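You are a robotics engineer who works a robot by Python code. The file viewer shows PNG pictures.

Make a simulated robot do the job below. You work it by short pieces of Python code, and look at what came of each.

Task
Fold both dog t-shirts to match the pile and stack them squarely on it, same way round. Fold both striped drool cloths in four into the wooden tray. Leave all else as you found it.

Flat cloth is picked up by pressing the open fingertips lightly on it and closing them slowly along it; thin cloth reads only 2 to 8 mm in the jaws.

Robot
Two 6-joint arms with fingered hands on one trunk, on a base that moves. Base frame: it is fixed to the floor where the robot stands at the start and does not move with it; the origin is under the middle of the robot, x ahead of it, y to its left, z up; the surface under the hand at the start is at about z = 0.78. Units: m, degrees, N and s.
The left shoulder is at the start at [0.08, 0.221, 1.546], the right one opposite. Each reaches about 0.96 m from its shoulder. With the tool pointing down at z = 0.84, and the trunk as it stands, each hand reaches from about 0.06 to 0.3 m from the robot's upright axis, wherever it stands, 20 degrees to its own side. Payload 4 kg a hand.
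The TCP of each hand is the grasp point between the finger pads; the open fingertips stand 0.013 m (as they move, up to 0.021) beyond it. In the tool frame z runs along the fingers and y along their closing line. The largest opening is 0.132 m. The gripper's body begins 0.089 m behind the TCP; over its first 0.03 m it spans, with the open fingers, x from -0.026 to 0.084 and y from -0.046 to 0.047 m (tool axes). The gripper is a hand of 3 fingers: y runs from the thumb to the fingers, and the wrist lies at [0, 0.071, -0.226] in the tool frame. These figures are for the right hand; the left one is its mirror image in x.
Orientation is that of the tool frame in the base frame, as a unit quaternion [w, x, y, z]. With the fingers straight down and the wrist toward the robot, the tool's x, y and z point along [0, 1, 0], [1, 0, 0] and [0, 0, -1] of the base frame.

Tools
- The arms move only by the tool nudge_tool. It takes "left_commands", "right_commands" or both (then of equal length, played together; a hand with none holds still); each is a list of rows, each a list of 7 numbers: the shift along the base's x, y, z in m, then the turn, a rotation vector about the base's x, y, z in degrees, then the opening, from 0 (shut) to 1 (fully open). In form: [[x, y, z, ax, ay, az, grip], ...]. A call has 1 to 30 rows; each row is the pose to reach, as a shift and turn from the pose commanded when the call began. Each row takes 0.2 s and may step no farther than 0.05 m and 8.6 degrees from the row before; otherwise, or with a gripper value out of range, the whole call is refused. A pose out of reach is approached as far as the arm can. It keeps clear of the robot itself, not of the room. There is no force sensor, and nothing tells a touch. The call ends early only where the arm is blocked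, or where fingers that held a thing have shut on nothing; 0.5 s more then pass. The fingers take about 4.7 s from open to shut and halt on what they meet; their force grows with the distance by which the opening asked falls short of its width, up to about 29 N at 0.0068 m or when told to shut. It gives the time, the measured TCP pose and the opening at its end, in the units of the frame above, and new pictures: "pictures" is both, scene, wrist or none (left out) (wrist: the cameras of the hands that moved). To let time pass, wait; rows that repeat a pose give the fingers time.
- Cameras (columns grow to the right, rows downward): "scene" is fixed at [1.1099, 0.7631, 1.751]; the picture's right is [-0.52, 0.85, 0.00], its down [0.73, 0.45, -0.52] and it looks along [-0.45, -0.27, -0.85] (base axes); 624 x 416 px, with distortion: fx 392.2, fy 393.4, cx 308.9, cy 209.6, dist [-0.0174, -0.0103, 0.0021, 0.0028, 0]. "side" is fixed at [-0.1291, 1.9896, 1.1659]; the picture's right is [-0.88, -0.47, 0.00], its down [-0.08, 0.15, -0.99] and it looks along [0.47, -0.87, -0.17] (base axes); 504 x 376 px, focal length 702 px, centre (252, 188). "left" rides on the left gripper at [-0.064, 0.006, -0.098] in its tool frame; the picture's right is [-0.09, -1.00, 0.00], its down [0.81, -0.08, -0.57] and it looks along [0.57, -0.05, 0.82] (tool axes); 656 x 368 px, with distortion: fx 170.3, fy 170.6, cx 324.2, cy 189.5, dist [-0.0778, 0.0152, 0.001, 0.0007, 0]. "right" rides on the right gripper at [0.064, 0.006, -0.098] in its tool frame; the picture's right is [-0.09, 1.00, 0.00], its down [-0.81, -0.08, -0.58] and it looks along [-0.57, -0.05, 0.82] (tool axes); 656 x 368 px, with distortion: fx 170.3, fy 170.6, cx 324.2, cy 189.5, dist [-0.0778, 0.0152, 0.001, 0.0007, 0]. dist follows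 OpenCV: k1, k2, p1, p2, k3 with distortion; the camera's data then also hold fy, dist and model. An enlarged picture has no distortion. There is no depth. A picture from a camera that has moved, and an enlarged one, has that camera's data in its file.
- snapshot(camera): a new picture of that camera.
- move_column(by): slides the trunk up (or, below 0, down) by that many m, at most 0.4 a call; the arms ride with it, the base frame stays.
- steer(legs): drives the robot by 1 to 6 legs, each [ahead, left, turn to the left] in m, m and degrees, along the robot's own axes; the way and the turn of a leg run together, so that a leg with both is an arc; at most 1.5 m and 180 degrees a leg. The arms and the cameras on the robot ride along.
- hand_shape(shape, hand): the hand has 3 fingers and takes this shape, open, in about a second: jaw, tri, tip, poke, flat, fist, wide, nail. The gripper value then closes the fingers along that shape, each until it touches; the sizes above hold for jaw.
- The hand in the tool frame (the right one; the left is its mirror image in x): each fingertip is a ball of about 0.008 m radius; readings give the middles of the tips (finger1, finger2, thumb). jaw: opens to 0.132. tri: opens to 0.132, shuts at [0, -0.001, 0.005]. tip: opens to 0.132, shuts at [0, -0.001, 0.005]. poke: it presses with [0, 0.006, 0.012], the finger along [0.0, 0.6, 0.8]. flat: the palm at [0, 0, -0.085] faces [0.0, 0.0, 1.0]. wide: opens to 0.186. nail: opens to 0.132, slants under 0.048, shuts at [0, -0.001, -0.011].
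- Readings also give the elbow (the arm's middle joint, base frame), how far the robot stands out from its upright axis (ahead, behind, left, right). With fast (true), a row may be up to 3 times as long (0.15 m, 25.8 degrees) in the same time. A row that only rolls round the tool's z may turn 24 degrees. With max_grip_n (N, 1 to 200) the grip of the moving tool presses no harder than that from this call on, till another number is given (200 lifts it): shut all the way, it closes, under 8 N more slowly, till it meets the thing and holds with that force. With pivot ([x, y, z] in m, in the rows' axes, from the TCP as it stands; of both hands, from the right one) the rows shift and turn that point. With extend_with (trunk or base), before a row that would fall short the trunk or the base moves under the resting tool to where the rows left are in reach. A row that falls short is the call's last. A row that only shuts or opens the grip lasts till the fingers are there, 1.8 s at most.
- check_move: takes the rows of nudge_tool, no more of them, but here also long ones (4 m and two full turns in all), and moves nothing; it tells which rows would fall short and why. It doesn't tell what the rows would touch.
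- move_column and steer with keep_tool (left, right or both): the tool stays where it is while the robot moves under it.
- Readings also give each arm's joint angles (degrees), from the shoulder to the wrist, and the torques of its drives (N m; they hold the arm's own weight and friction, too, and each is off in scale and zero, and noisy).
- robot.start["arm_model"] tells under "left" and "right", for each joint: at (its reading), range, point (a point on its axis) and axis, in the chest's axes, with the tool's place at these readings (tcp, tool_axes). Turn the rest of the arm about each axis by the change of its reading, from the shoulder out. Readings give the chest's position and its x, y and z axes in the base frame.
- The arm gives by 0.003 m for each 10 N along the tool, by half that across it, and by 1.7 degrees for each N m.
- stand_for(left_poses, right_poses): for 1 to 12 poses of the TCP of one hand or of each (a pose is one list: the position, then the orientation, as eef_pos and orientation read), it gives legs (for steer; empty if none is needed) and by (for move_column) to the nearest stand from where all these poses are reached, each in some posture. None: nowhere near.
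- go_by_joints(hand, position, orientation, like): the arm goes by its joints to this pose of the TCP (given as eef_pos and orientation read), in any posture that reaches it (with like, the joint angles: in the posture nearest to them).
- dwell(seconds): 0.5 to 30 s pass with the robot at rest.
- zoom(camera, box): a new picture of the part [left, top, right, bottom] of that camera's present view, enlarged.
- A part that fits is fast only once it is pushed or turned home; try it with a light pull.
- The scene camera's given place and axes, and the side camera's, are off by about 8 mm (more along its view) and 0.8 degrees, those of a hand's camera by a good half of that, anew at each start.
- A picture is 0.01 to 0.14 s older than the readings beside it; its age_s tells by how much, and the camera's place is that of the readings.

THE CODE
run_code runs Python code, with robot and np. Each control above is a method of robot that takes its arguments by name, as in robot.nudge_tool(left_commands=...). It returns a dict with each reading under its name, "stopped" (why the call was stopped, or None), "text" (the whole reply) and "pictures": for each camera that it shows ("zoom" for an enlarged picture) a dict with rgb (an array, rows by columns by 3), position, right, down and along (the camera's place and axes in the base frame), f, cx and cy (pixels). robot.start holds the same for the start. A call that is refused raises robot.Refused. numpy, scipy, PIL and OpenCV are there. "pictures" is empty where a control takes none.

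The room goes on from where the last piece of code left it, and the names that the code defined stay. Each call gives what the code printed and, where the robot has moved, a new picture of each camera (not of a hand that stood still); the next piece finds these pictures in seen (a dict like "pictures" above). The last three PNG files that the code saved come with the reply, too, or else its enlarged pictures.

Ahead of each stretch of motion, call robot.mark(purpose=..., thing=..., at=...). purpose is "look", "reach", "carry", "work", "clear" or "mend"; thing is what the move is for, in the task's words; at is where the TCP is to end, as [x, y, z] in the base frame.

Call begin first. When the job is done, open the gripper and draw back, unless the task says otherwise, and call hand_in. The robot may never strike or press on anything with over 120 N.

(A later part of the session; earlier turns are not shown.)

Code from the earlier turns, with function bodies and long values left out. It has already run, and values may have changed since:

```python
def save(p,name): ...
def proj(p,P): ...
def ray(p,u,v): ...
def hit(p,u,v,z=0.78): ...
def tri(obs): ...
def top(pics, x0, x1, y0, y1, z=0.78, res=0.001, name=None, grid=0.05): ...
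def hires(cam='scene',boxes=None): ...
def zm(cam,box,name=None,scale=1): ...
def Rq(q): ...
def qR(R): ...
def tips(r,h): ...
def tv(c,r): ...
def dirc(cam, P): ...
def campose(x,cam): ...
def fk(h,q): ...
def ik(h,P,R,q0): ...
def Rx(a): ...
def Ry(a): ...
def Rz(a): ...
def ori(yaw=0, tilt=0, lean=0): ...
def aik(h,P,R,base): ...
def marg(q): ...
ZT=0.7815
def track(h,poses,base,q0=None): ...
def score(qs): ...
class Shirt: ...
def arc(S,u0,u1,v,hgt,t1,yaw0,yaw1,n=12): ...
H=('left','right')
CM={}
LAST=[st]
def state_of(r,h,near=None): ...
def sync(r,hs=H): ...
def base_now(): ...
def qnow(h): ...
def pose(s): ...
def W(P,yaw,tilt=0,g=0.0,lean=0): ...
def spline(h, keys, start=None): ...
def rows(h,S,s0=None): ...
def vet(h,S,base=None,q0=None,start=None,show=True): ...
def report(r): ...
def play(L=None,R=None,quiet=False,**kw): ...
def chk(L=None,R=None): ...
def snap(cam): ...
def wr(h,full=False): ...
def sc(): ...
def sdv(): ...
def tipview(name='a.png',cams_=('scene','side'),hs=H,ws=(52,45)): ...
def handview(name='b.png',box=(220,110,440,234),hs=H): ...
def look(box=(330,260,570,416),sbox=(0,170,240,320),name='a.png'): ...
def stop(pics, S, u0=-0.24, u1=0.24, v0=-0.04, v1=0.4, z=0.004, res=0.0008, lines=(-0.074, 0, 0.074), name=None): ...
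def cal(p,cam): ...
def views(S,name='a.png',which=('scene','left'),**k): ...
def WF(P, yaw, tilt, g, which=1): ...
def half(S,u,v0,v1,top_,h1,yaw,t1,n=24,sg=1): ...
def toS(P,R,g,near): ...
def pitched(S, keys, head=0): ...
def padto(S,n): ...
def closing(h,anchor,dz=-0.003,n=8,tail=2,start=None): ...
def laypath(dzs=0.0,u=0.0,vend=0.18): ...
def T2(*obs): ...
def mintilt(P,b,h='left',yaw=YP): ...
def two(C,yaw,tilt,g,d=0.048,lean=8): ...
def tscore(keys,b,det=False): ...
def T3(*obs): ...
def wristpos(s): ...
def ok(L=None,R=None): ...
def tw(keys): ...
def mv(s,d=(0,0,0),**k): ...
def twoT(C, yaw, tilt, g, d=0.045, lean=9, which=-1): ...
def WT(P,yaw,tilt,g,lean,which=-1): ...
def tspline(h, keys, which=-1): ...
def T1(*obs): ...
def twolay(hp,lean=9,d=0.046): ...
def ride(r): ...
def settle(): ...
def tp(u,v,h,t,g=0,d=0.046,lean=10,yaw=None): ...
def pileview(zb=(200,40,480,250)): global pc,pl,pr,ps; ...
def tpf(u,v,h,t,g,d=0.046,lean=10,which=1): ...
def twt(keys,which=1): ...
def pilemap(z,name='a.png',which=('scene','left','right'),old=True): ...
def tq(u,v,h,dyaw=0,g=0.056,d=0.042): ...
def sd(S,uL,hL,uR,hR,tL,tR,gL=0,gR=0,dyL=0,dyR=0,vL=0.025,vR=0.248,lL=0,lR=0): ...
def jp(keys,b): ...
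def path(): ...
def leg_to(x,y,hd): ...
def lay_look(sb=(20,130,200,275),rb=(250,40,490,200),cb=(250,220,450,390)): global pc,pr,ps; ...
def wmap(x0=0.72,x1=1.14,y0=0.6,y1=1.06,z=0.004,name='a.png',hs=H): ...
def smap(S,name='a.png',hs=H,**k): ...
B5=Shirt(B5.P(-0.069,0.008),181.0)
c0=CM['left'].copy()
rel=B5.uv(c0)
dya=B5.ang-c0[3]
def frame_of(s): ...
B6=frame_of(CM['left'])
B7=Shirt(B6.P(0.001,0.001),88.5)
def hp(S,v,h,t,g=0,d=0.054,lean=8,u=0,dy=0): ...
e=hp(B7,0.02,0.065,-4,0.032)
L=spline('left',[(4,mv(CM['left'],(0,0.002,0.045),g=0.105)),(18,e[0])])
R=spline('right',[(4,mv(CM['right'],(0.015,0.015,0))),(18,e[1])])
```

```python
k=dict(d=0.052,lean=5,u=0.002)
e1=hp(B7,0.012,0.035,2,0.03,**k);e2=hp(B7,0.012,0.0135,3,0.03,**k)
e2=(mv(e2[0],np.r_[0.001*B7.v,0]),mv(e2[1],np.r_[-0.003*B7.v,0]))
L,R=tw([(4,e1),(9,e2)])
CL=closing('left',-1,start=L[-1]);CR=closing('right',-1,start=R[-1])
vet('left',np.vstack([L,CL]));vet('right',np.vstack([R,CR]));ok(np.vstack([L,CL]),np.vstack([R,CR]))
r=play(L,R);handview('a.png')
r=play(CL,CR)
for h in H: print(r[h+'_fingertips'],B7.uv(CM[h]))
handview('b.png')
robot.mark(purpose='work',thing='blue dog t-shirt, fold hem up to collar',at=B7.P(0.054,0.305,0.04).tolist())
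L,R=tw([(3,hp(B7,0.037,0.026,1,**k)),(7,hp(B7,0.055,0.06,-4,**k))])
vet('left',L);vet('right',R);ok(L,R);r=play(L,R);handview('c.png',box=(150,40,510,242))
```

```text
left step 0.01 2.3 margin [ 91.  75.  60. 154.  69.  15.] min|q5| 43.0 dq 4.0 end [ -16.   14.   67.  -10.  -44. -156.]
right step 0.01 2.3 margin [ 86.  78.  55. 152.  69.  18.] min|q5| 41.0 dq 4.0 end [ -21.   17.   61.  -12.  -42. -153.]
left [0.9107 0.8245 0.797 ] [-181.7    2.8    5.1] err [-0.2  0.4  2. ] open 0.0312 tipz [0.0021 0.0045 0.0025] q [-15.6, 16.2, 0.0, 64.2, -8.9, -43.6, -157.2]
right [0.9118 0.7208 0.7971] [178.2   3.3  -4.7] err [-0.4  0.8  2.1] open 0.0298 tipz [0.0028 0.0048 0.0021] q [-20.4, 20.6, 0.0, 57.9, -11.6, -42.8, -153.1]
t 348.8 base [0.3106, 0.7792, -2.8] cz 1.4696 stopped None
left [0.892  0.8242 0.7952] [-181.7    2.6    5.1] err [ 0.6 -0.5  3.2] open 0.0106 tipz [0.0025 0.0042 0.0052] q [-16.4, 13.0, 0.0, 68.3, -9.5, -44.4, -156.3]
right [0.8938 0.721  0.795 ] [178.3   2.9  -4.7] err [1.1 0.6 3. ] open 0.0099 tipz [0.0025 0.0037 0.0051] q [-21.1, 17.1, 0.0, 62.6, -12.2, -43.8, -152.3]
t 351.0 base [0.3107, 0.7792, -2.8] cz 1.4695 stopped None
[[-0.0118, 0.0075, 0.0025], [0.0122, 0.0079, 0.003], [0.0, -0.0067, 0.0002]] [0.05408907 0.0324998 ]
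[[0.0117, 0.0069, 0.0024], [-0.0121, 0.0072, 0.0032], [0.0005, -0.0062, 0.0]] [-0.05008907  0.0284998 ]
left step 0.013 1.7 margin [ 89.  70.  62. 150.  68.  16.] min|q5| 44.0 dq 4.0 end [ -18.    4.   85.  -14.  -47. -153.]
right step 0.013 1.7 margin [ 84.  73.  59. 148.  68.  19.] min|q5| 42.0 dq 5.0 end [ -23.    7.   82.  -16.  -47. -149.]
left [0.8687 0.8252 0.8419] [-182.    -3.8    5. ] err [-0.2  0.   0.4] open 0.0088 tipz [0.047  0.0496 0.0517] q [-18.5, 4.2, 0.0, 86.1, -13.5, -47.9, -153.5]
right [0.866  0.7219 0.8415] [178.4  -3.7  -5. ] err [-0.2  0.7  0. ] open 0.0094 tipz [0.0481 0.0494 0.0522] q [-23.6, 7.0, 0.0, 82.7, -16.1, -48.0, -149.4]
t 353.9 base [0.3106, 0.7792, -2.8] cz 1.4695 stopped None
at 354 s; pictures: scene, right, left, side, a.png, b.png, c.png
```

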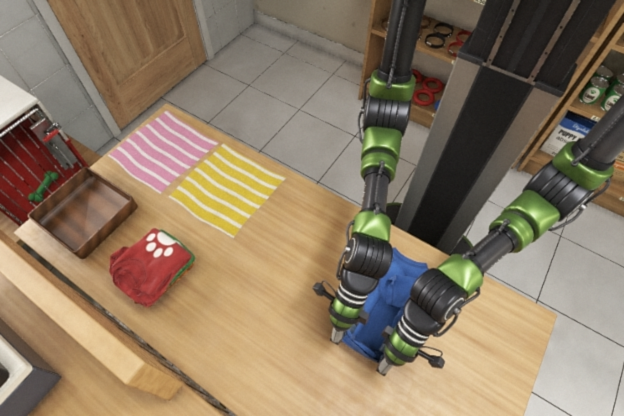

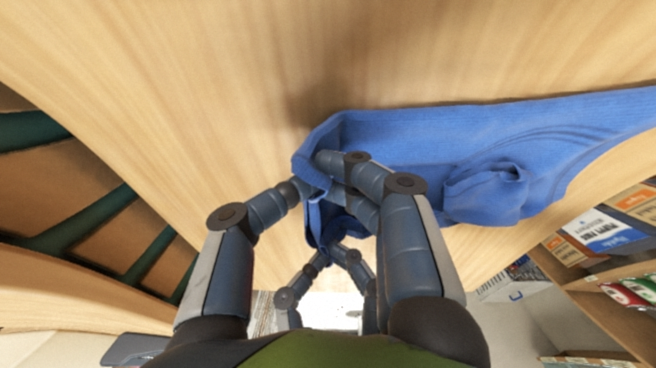

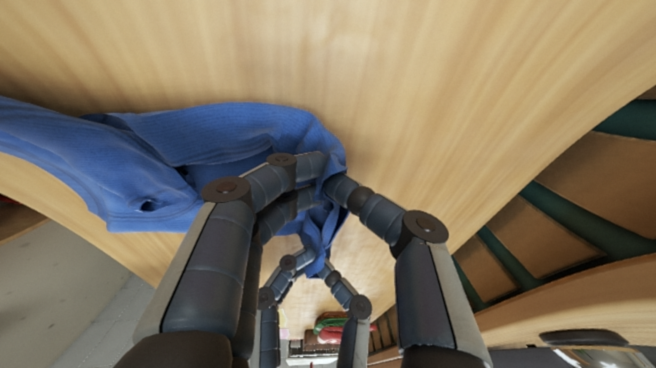

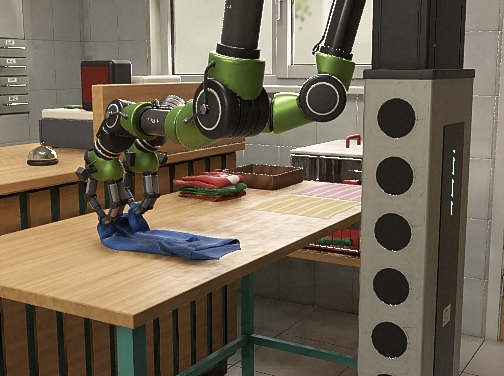

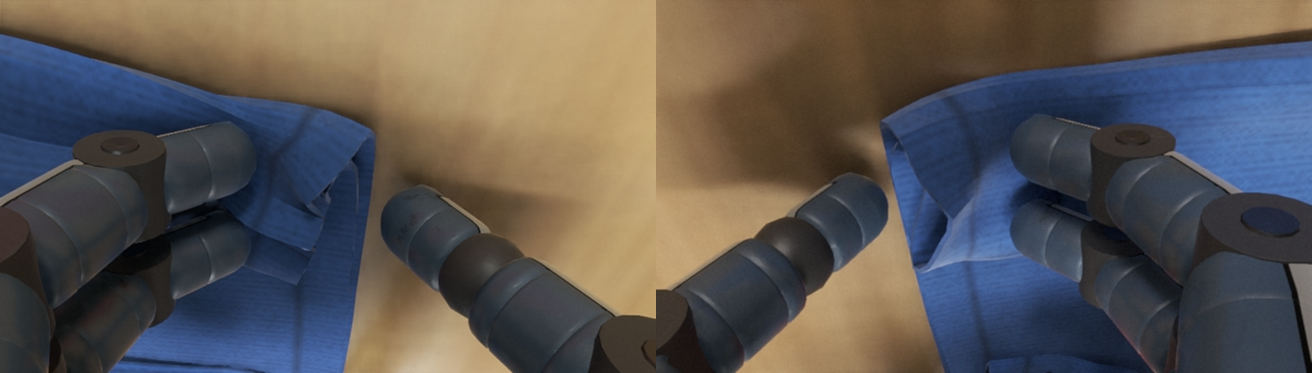

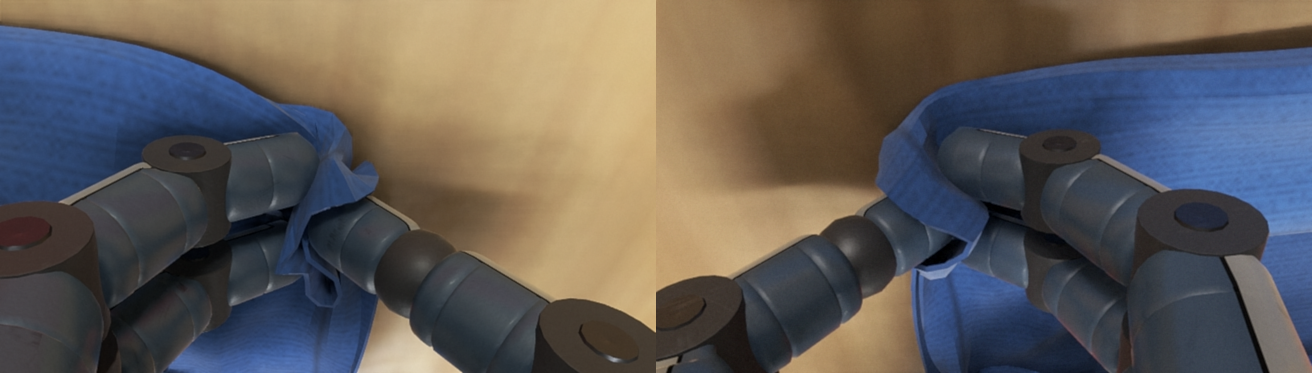

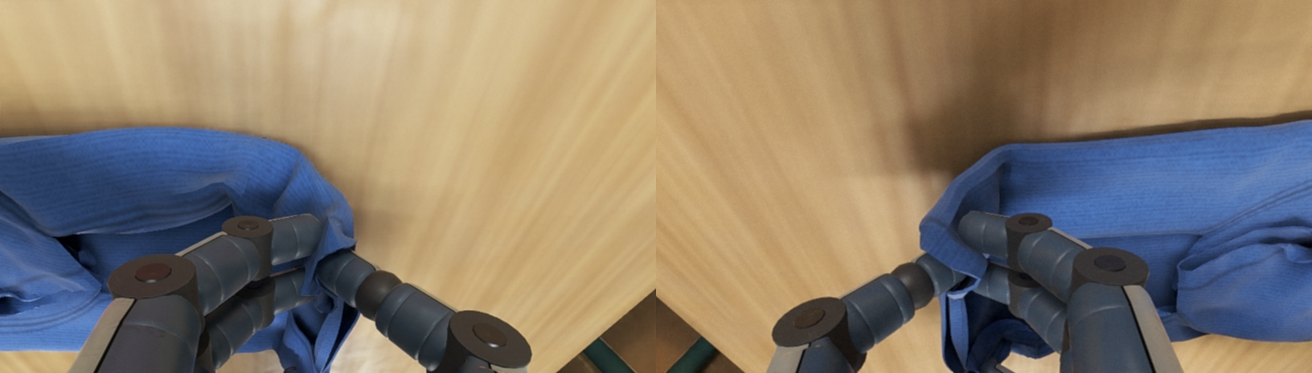

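```python
pc=cal(zm('scene',[300,290,420,400],'c.png',2),'scene')
L,R=tw([(5,hp(B7,0.105,0.112,-11,**k)),(11,hp(B7,0.19,0.135,-19,**k))])
vet('left',L);vet('right',R);ok(L,R);r=play(L,R)
ps=cal(zm('side',[100,150,270,290],'b.png',2),'side');pc=cal(zm('scene',[310,230,460,360],'a.png',2),'scene')
```

```text
left step 0.019 1.8 margin [ 73.  44.  29. 125.  65.  19.] min|q5| 47.0 dq 5.0 end [ -34.  -22.  118.  -39.  -48. -128.]
right step 0.019 1.8 margin [ 67.  48.  32. 124.  64.  23.] min|q5| 47.0 dq 5.0 end [ -40.  -18.  115.  -40.  -51. -126.]
left [0.7331 0.8285 0.9176] [-181.8  -19.1    5. ] err [-0.9 -0.2  1.1] open 0.0083 tipz [0.1218 0.1237 0.1292] q [-34.7, -21.8, 0.0, 118.1, -38.4, -48.5, -128.3]
right [0.7309 0.725  0.9167] [178.3 -19.   -5.1] err [-0.4  0.2  0.2] open 0.0093 tipz [0.1217 0.1229 0.1288] q [-39.9, -18.3, 0.0, 115.4, -40.1, -51.1, -126.0]
t 356.5 base [0.3106, 0.7792, -2.8] cz 1.4695 stopped None
at 357 s; pictures: scene, right, left, side, c.png, b.png, a.png
```

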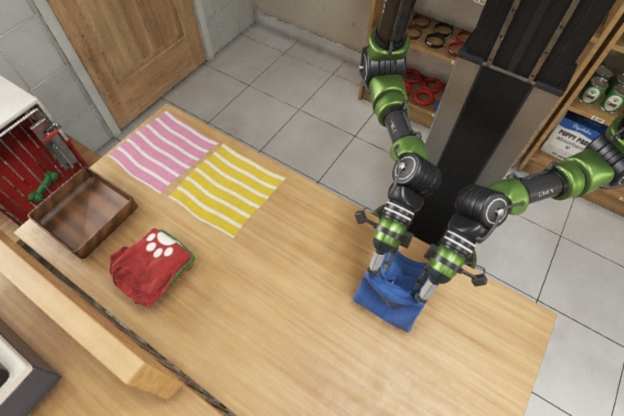

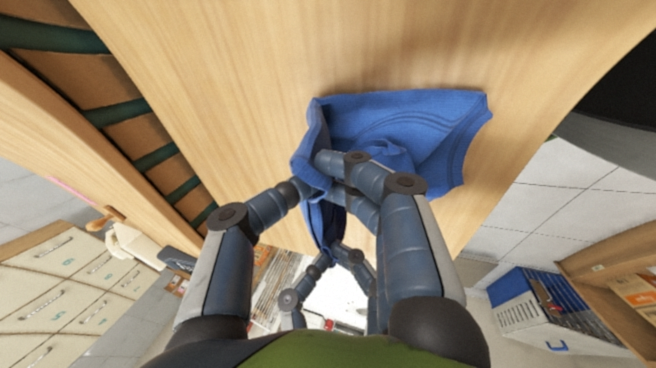

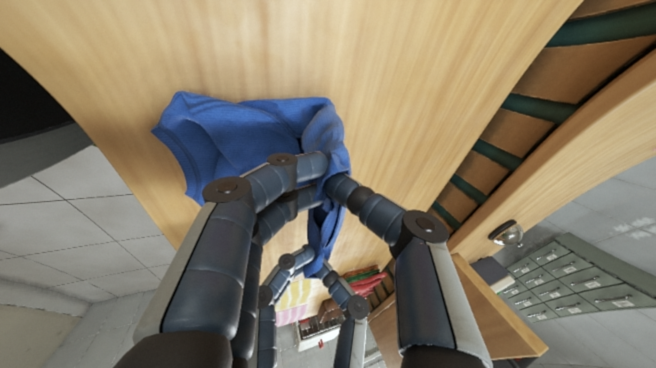

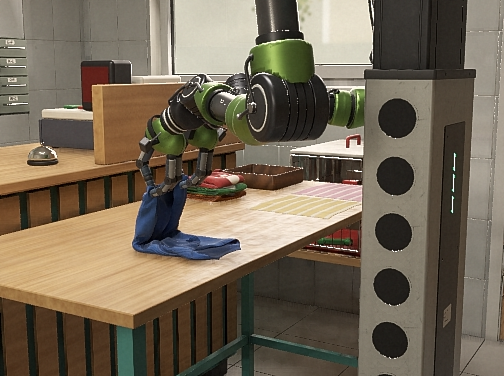

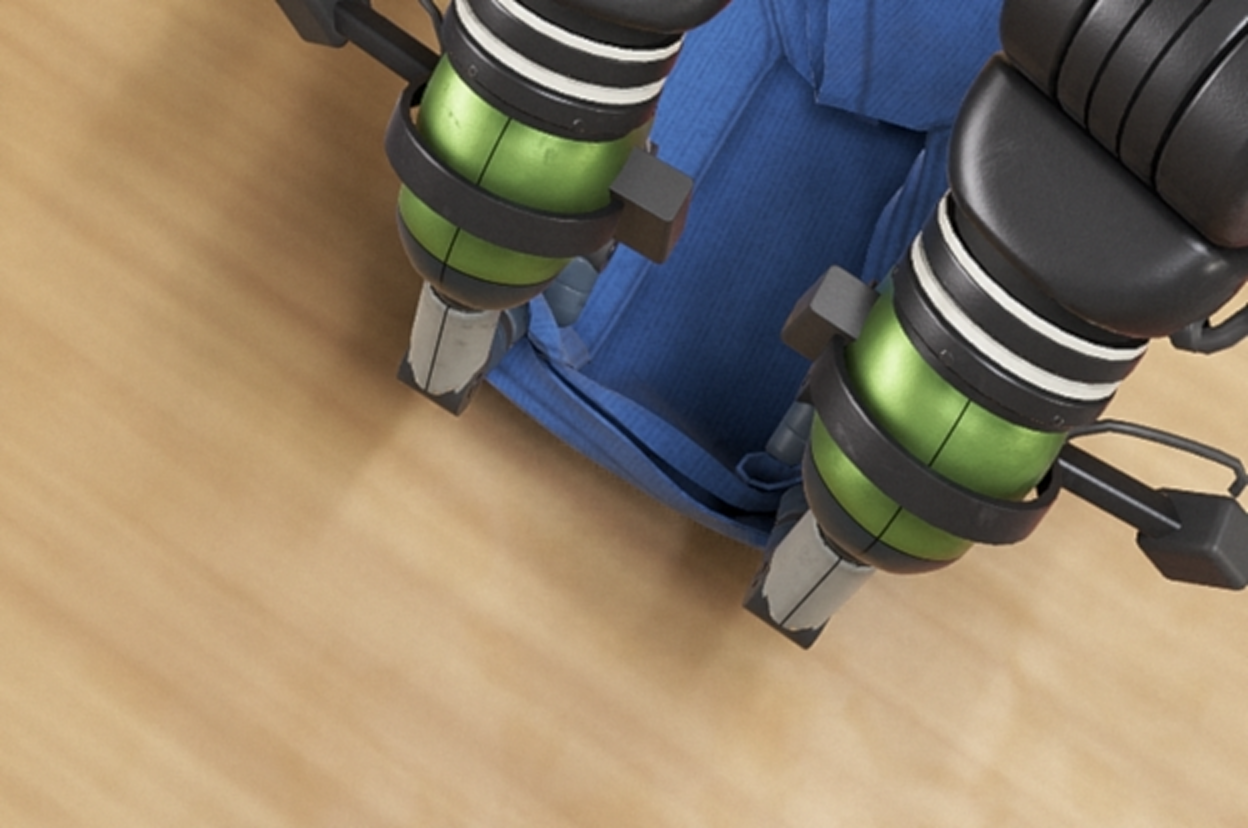

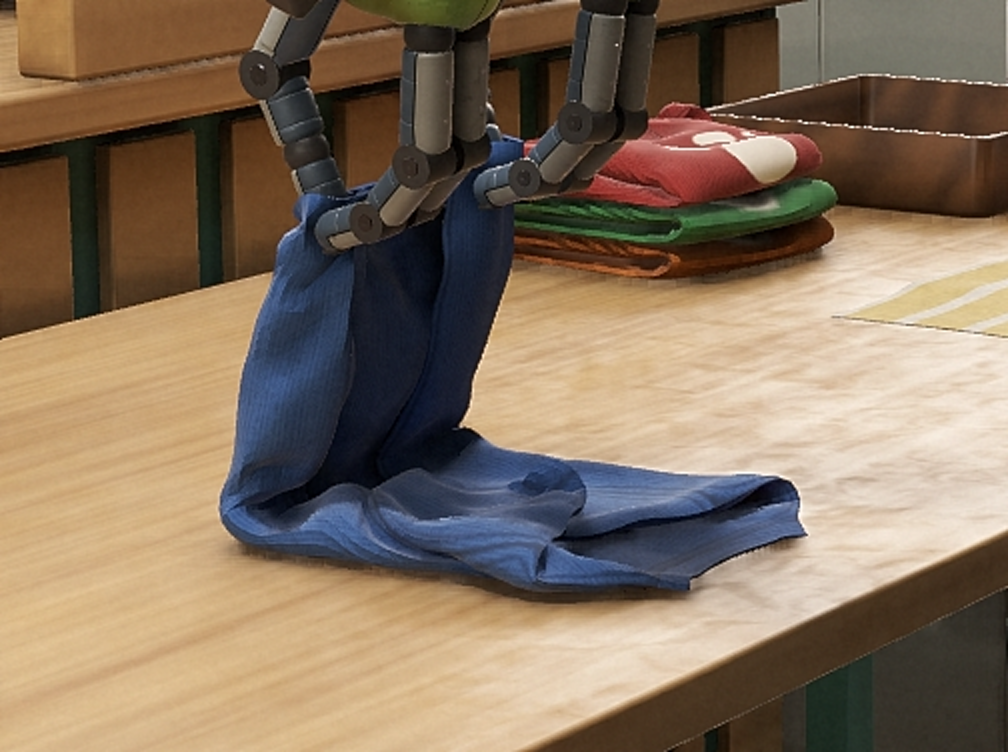

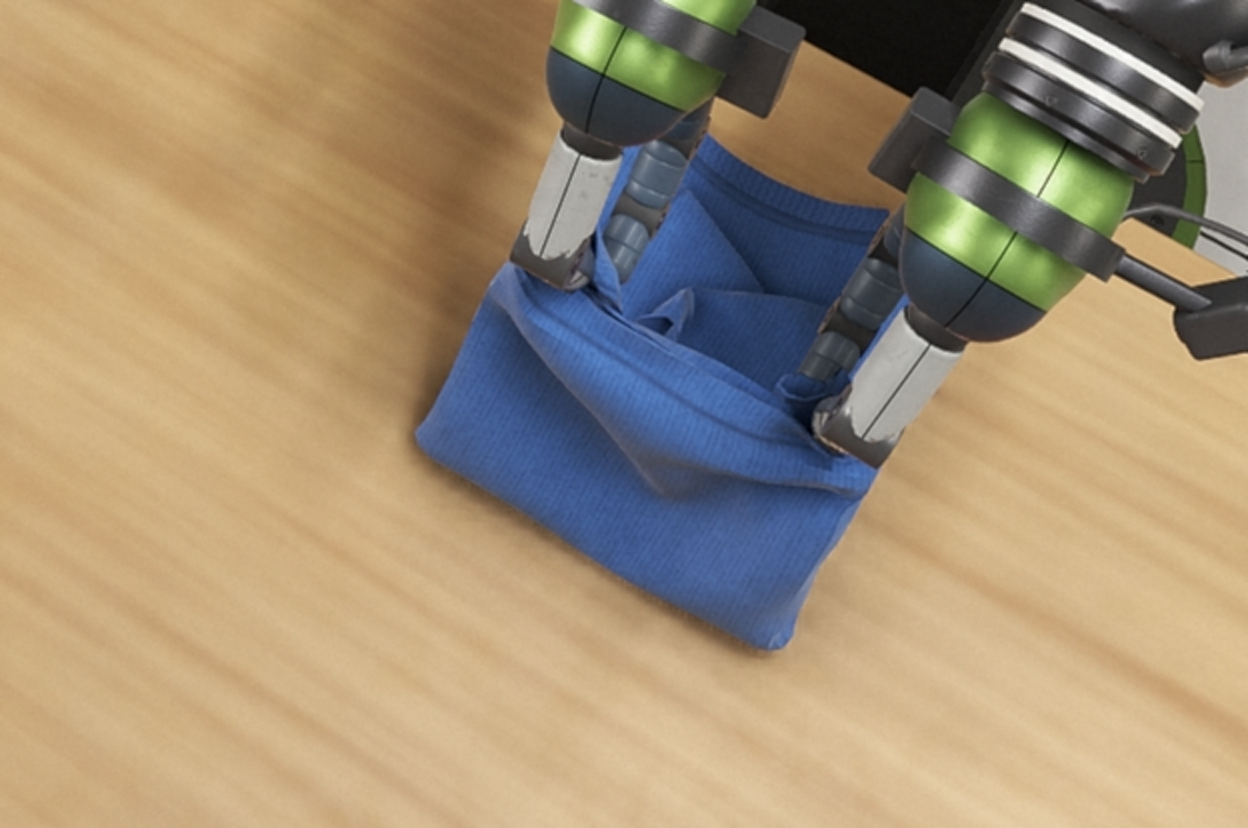

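```python
def U2(p,u,v,z,S): return S.uv(hit(p,u/2,v/2,ZT+z)).round(3)
print('fold corners',U2(pc,417,437,0.012,B7),U2(pc,785,648,0.012,B7),'collar',U2(pc,707,135,0.006,B7),U2(pc,887,210,0.006,B7))
k=dict(d=0.055,lean=6,u=0.003)
L,R=tw([(5,hp(B7,0.255,0.10,-28,**k)),(11,hp(B7,0.296,0.048,-35,**k))])
vet('left',L);vet('right',R);ok(L,R);r=play(L,R)
ps=cal(zm('side',[125,175,265,290],'b.png',2),'side');pc=cal(zm('scene',[340,225,470,340],'c.png',2),'scene')
smap(B7,'a.png',z=0.015,u0=-0.11,u1=0.11,v0=0.12,v1=0.39,res=0.0006,hs=('left','right','scene'))
```

```text
fold corners [-0.077  0.146] [0.08 0.15] collar [-0.039  0.329] [0.039 0.339]
left step 0.019 2.4 margin [36. 34. 29. 82. 48. 44.] min|q5| 46.0 dq 10.0 end [-71. -31. 100. -82. -67. -67.]
right step 0.019 2.4 margin [34. 37. 32. 82. 48. 46.] min|q5| 49.0 dq 9.0 end [-73. -28.  99. -82. -67. -69.]
left [0.6278 0.8351 0.8302] [-181.6  -34.8    5.7] err [-0.3 -0.4  0.7] open 0.0082 tipz [0.0327 0.0352 0.0436] q [-71.5, -31.1, 0.0, 100.8, -81.6, -67.5, -68.0]
right [0.6247 0.7262 0.8299] [178.3 -34.8  -6. ] err [-0.5  0.7  0.4] open 0.0091 tipz [0.0333 0.035  0.0433] q [-73.3, -27.6, 0.0, 99.0, -80.9, -67.2, -69.6]
t 360.1 base [0.3106, 0.7792, -2.8] cz 1.4695 stopped None
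at 371 s; pictures: scene, right, left, side, b.png, c.png, a.png
```

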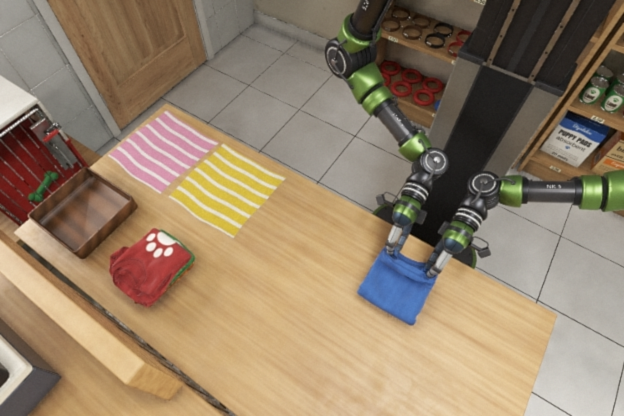

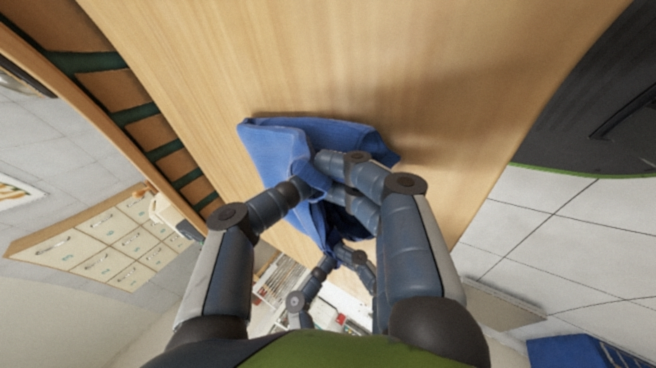

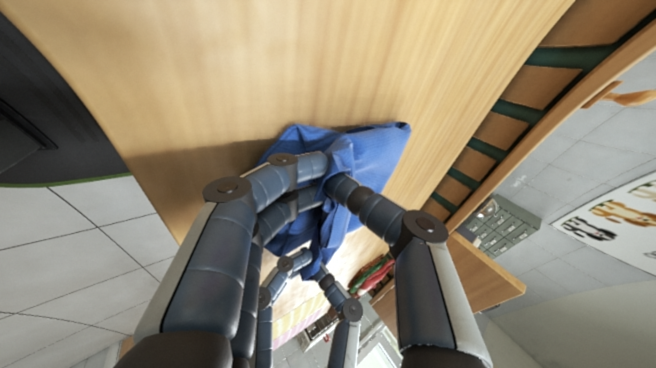

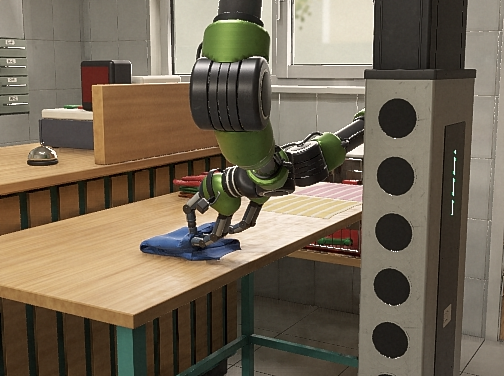

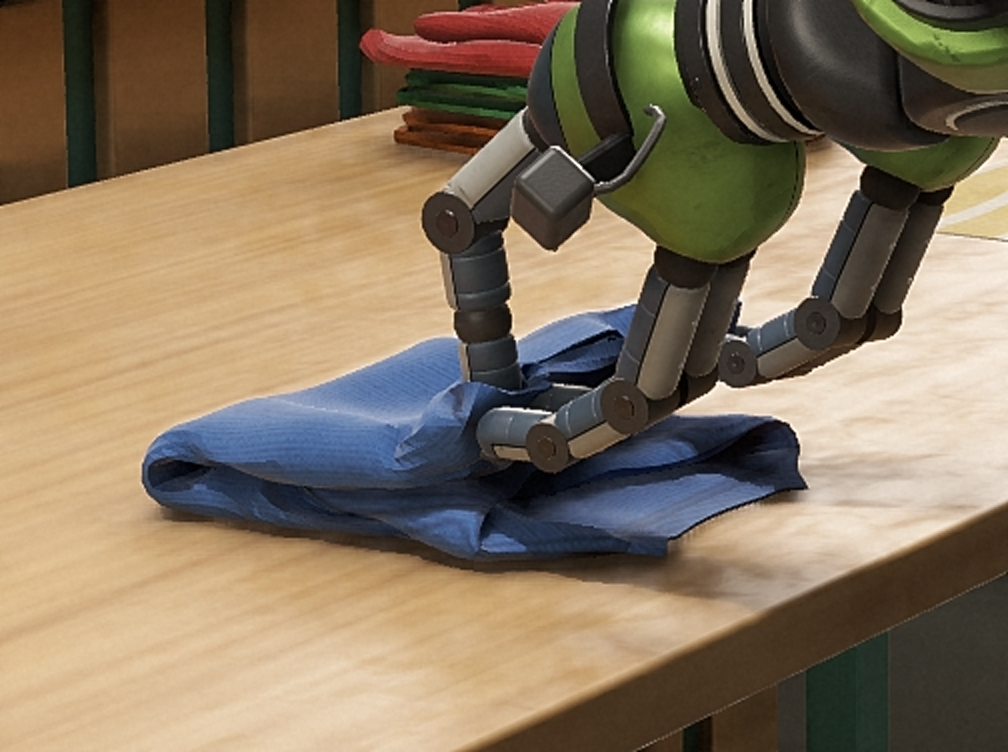

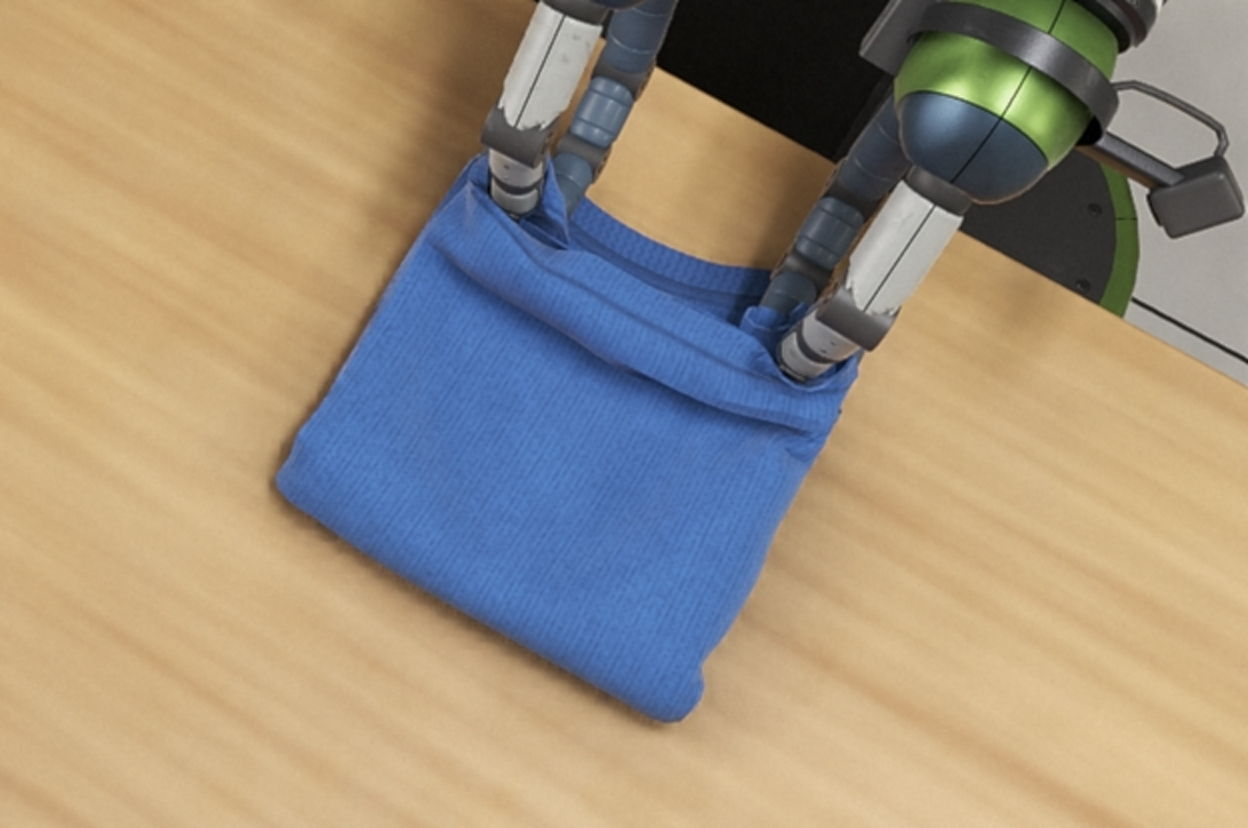

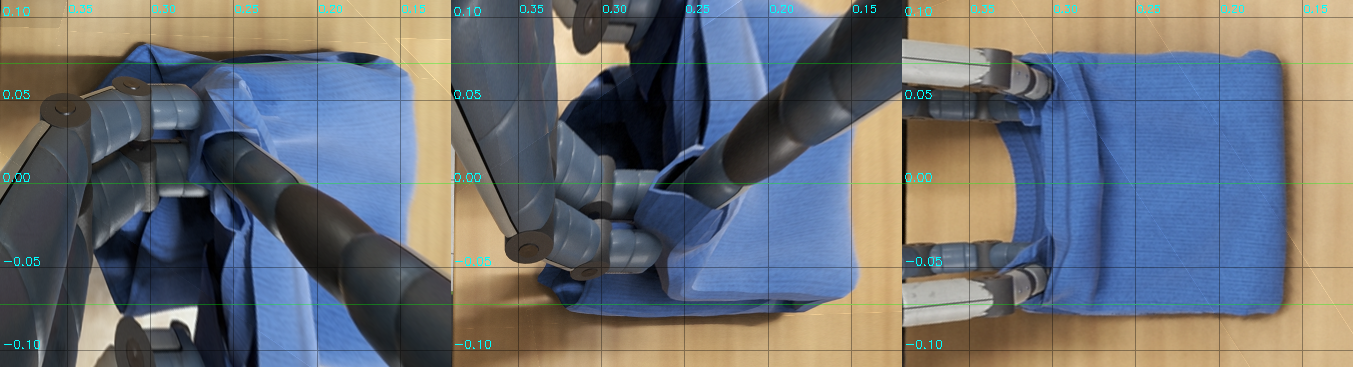

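```python
def hpt(S,v,h,t,g,d=0.052,lean=7,u=0.003,dy=0): return twoT(S.P(u,v,h),S.ang+90+dy,t,g,d,lean)
L,R=tw([(4,hp(B7,0.311,0.038,-33,d=0.055,lean=6,u=0.003))])
ok(L,R);play(L,R,quiet=True)
print([np.r_[B7.uv(t),t[2]-ZT].round(3) for h in H for t in tips(LAST[0],h)])
robot.mark(purpose='work',thing='blue dog t-shirt, press the hem down',at=B7.P(0.055,0.335,0.025).tolist())
L,R=twt([(4,hpt(B7,0.303,0.034,-20,0.018,d=0.054)),(11,hpt(B7,0.301,0.022,2,0.055,d=0.053))],which=-1)
vet('left',L);vet('right',R);ok(L,R);r=play(L,R)
ps=cal(zm('side',[125,175,265,290],'b.png',2),'side');pc=cal(zm('scene',[340,225,470,340],'c.png',2),'scene');handview('a.png',box=(150,60,510,262))
```

```text
[array([0.069, 0.316, 0.031]), array([0.046, 0.315, 0.033]), array([0.058, 0.305, 0.041]), array([-0.063,  0.316,  0.031]), array([-0.039,  0.315,  0.033]), array([-0.053,  0.307,  0.041])]
left step 0.004 4.3 margin [32. 33. 36. 85. 45. 51.] min|q5| 50.0 dq 8.0 end [ -44.  -30.  111.  -28.  -52. -121.]
right step 0.004 4.3 margin [31. 37. 38. 85. 46. 53.] min|q5| 53.0 dq 7.0 end [ -49.  -26.  109.  -29.  -54. -119.]
left [0.5863 0.8347 0.8093] [-181.7    2.     7. ] err [-1.  -0.5  0.6] open 0.0542 tipz [0.0151 0.0172 0.0146] q [-44.1, -29.7, 0.0, 111.0, -27.9, -52.0, -120.8]
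right [0.584  0.7286 0.8093] [178.4   1.6  -6.8] err [-0.4  0.6  0.6] open 0.0542 tipz [0.0144 0.0164 0.0147] q [-49.9, -26.1, 0.0, 108.8, -29.6, -54.9, -117.8]
t 379.2 base [0.3106, 0.7792, -2.8] cz 1.4695 stopped None
at 379 s; pictures: scene, right, left, side, b.png, c.png, a.png
```

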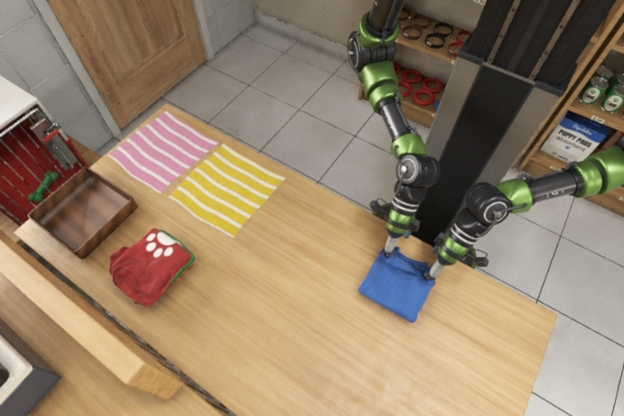

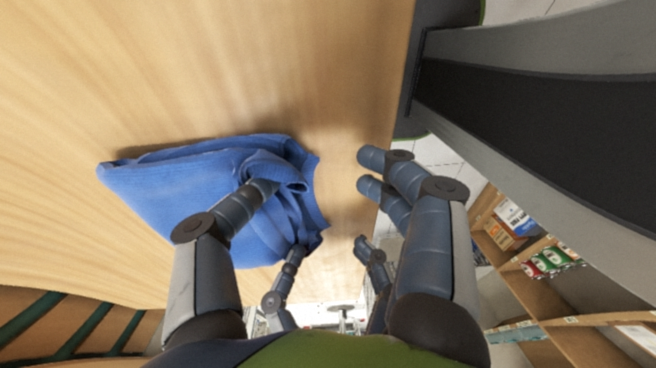

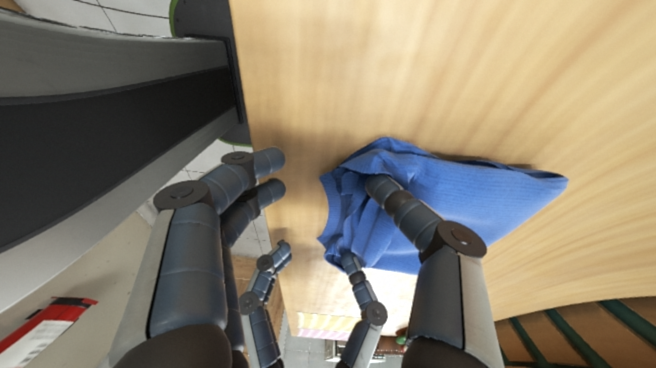

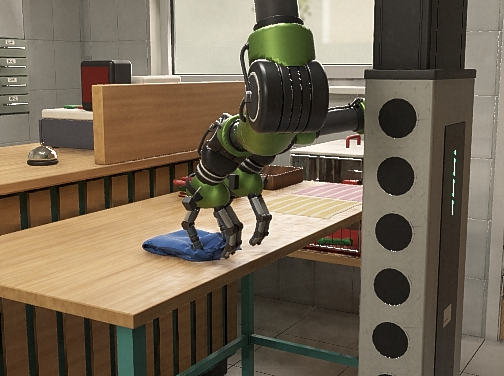

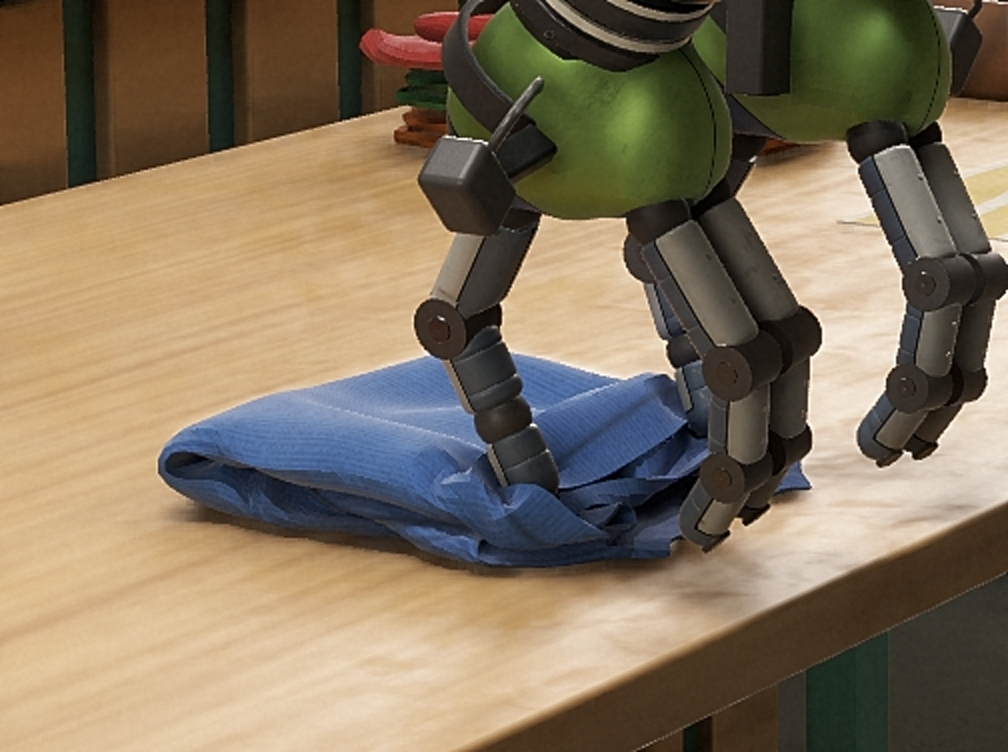

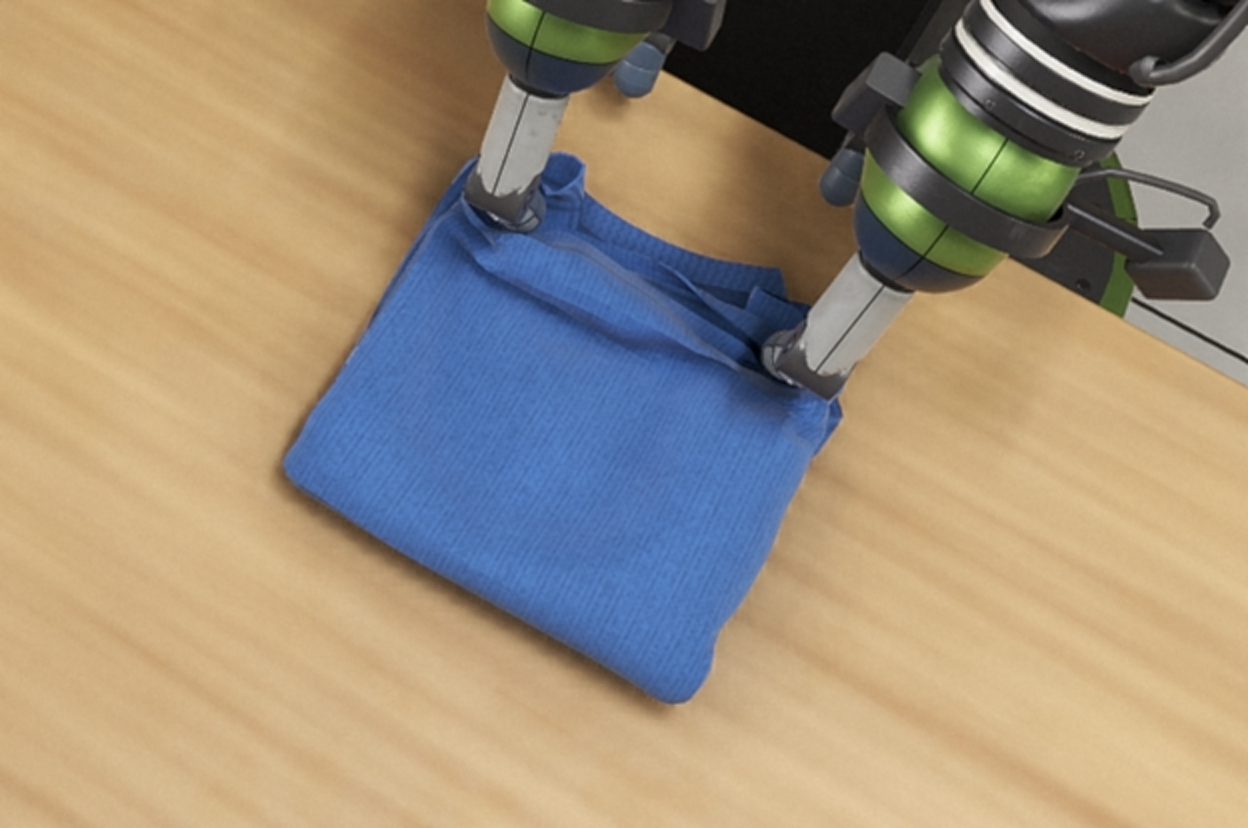

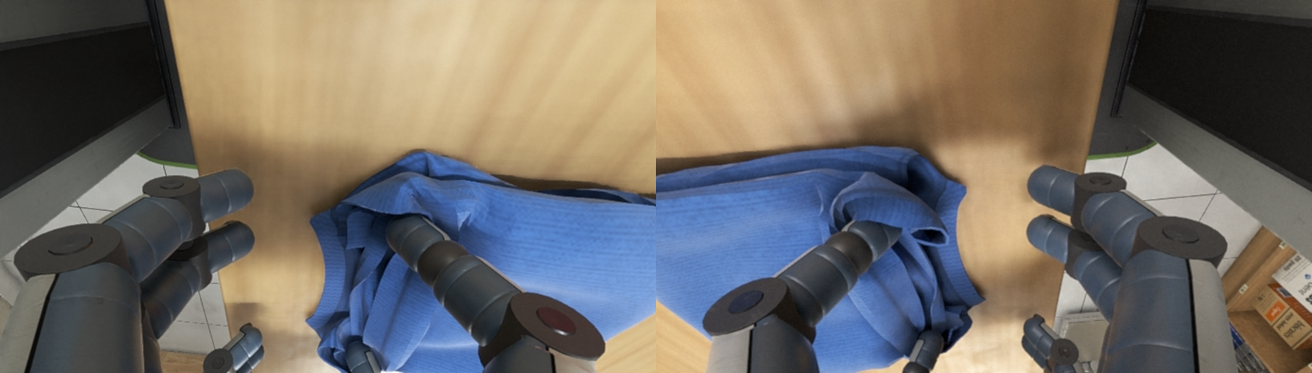

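```python
yc=0.7815;Y7=B7.ang+90
def ek(x,h,t,g,d=0.052,lean=8): return twoT([x,yc,ZT+h],Y7,t,g,d,lean)
K1=[ek(0.62,0.012,2,0.055),ek(0.54,0.012,0,0.07),ek(0.532,0.013,-30,0.068),ek(0.531,0.014,-50,0.06),ek(0.531,0.016,-46,0.008),two([0.535,yc,ZT+0.065],Y7,-34,0,0.052,8),two([0.60,yc,ZT+0.155],Y7,-14,0,0.052,8),two([0.635,yc,ZT+0.235],Y7,0,0,0.052,8)]
for bx in (0.15,0.17,0.19):
  for cz in (1.4695,1.53):
    print(bx,cz,tscore(K1,(bx,0.787,-2.8,cz),True))
K2=[tp(-0.0,-0.025,0.20,15,d=0.052,lean=8),tp(0,0.035,0.155,19,d=0.052,lean=8),tp(0,0.11,0.09,22,d=0.052,lean=8),tp(0,0.16,0.09,0,0.058,d=0.052,lean=8)]
for cz in (1.4695,1.53): print(cz,tscore(K2,(0.453,0.282,-6,cz),True))
```

```text
0.15 1.4695 [(array([37., 39., 26., 62., 34., 14.]), np.float64(40.0), array([-148., -158.])), (array([36., 41., 29., 61., 34., 17.]), np.float64(41.0), array([-145., -155.]))]
0.15 1.53 [(array([37., 42., 34., 57., 36., 16.]), np.float64(34.0), array([-145., -156.])), (array([36., 45., 36., 57., 37., 18.]), np.float64(36.0), array([-141., -154.]))]
0.17 1.4695 [(array([30., 37., 23., 66., 34., 16.]), np.float64(43.0), array([-146., -156.])), (array([29., 39., 26., 65., 34., 18.]), np.float64(44.0), array([-143., -154.]))]
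0.17 1.53 [(array([30., 40., 31., 62., 32., 17.]), np.float64(36.0), array([-142., -155.])), (array([29., 43., 33., 61., 33., 19.]), np.float64(37.0), array([-139., -153.]))]
0.19 1.4695 [(array([22., 35., 21., 70., 28., 17.]), np.float64(46.0), array([-143., -155.])), (array([23., 38., 23., 69., 30., 19.]), np.float64(47.0), array([-141., -153.]))]
0.19 1.53 [(array([22., 39., 28., 68., 27., 19.]), np.float64(37.0), array([-139., -153.])), (array([23., 41., 30., 66., 29., 21.]), np.float64(38.0), array([-136., -151.]))]
1.4695 [(array([ 83.,  65.,  29., 158.,  25.,   8.]), np.float64(52.0), array([-157., -158.])), (array([ 85.,  64.,  28., 157.,  24.,   9.]), np.float64(53.0), array([-156., -158.]))]
1.53 [(array([ 83.,  62.,  37., 157.,  35.,   7.]), np.float64(41.0), array([-156., -157.])), (array([ 85.,  61.,  36., 156.,  35.,   8.]), np.float64(42.0), array([-155., -156.]))]
at 379 s; pictures: none, as the robot has not moved
```

```python
robot.mark(purpose='carry',thing='folded blue dog t-shirt, slide to the table edge',at=[0.495,0.835,0.80])
r=robot.steer(legs=[[-0.145,0,0]],keep_tool='both');ride(r);report(r)
tl=[tips(r,h)[2] for h in H];print(tl)
def thumb(h):
    s=CM[h];return s[:3]+pose(s)[1]@np.array([0,-(s[6]/2+0.0085),0.004])
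t0={h:thumb(h) for h in H};print(t0)
dx=np.mean([0.494+0.0348*(t0[h][1]+0.189)+0.004-t0[h][0] for h in H]);print(dx)
S={}
for h in H:
    s=CM[h];a=np.r_[t0[h][:2],ZT+0.0118]
    S[h]=tspline(h,[(4,W(a,s[3],4,0.058,s[5])),(14,W(a+[dx,0.002,0],s[3],2,0.07,s[5]))])
vet('left',S['left']);vet('right',S['right']);ok(S['left'],S['right']);r=play(S['left'],S['right'])
ps=cal(zm('side',[160,185,310,300],'b.png',2),'side');pc=cal(zm('scene',[350,200,480,315],'c.png',2),'scene');handview('a.png',box=(150,60,510,262))
```

```text
left [0.5877 0.8347 0.8084] [-181.6    2.2    7. ] err [-1.  -0.5  0.6] open 0.0542 tipz [0.0143 0.0164 0.0136] q [-24.4, -11.5, 0.0, 98.0, -13.5, -49.9, -146.7]
right [0.5855 0.728  0.8078] [178.3   1.8  -6.9] err [-0.4  0.6  0.6] open 0.0544 tipz [0.013  0.0151 0.0131] q [-29.3, -9.0, 0.0, 95.5, -15.8, -50.5, -143.3]
t 382.9 base [0.1685, 0.7892, -2.9] cz 1.4695 stopped None
[array([0.6233771 , 0.83257031, 0.8031399 ]), array([0.62156729, 0.72804478, 0.802558  ])]
{'left': array([0.62446811, 0.83368331, 0.8026    ]), 'right': array([0.62178981, 0.72695141, 0.802     ])}
-0.09139671542650168
left step 0.014 0.7 margin [ 71.  42.  42. 140.  65.  25.] min|q5| 49.0 dq 3.0 end [ -36.  -24.  105.  -24.  -49. -129.]
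right step 0.014 0.7 margin [ 67.  44.  43. 140.  64.  26.] min|q5| 50.0 dq 3.0 end [ -40.  -22.  104.  -24.  -50. -129.]
left [0.4883 0.8372 0.8005] [-181.6    1.9    6.9] err [-1.5 -0.2  1.7] open 0.0683 tipz [0.0061 0.0086 0.0053] q [-36.0, -23.9, 0.0, 106.0, -23.1, -49.4, -130.4]
right [0.4862 0.7302 0.8009] [178.4   1.6  -6.8] err [-0.9  0.7  2.1] open 0.0701 tipz [0.0064 0.0089 0.0065] q [-40.7, -21.2, 0.0, 104.2, -24.6, -51.0, -127.9]
t 386.3 base [0.1685, 0.7892, -2.9] cz 1.4695 stopped None
at 387 s; pictures: scene, right, left, side, b.png, c.png, a.png
```

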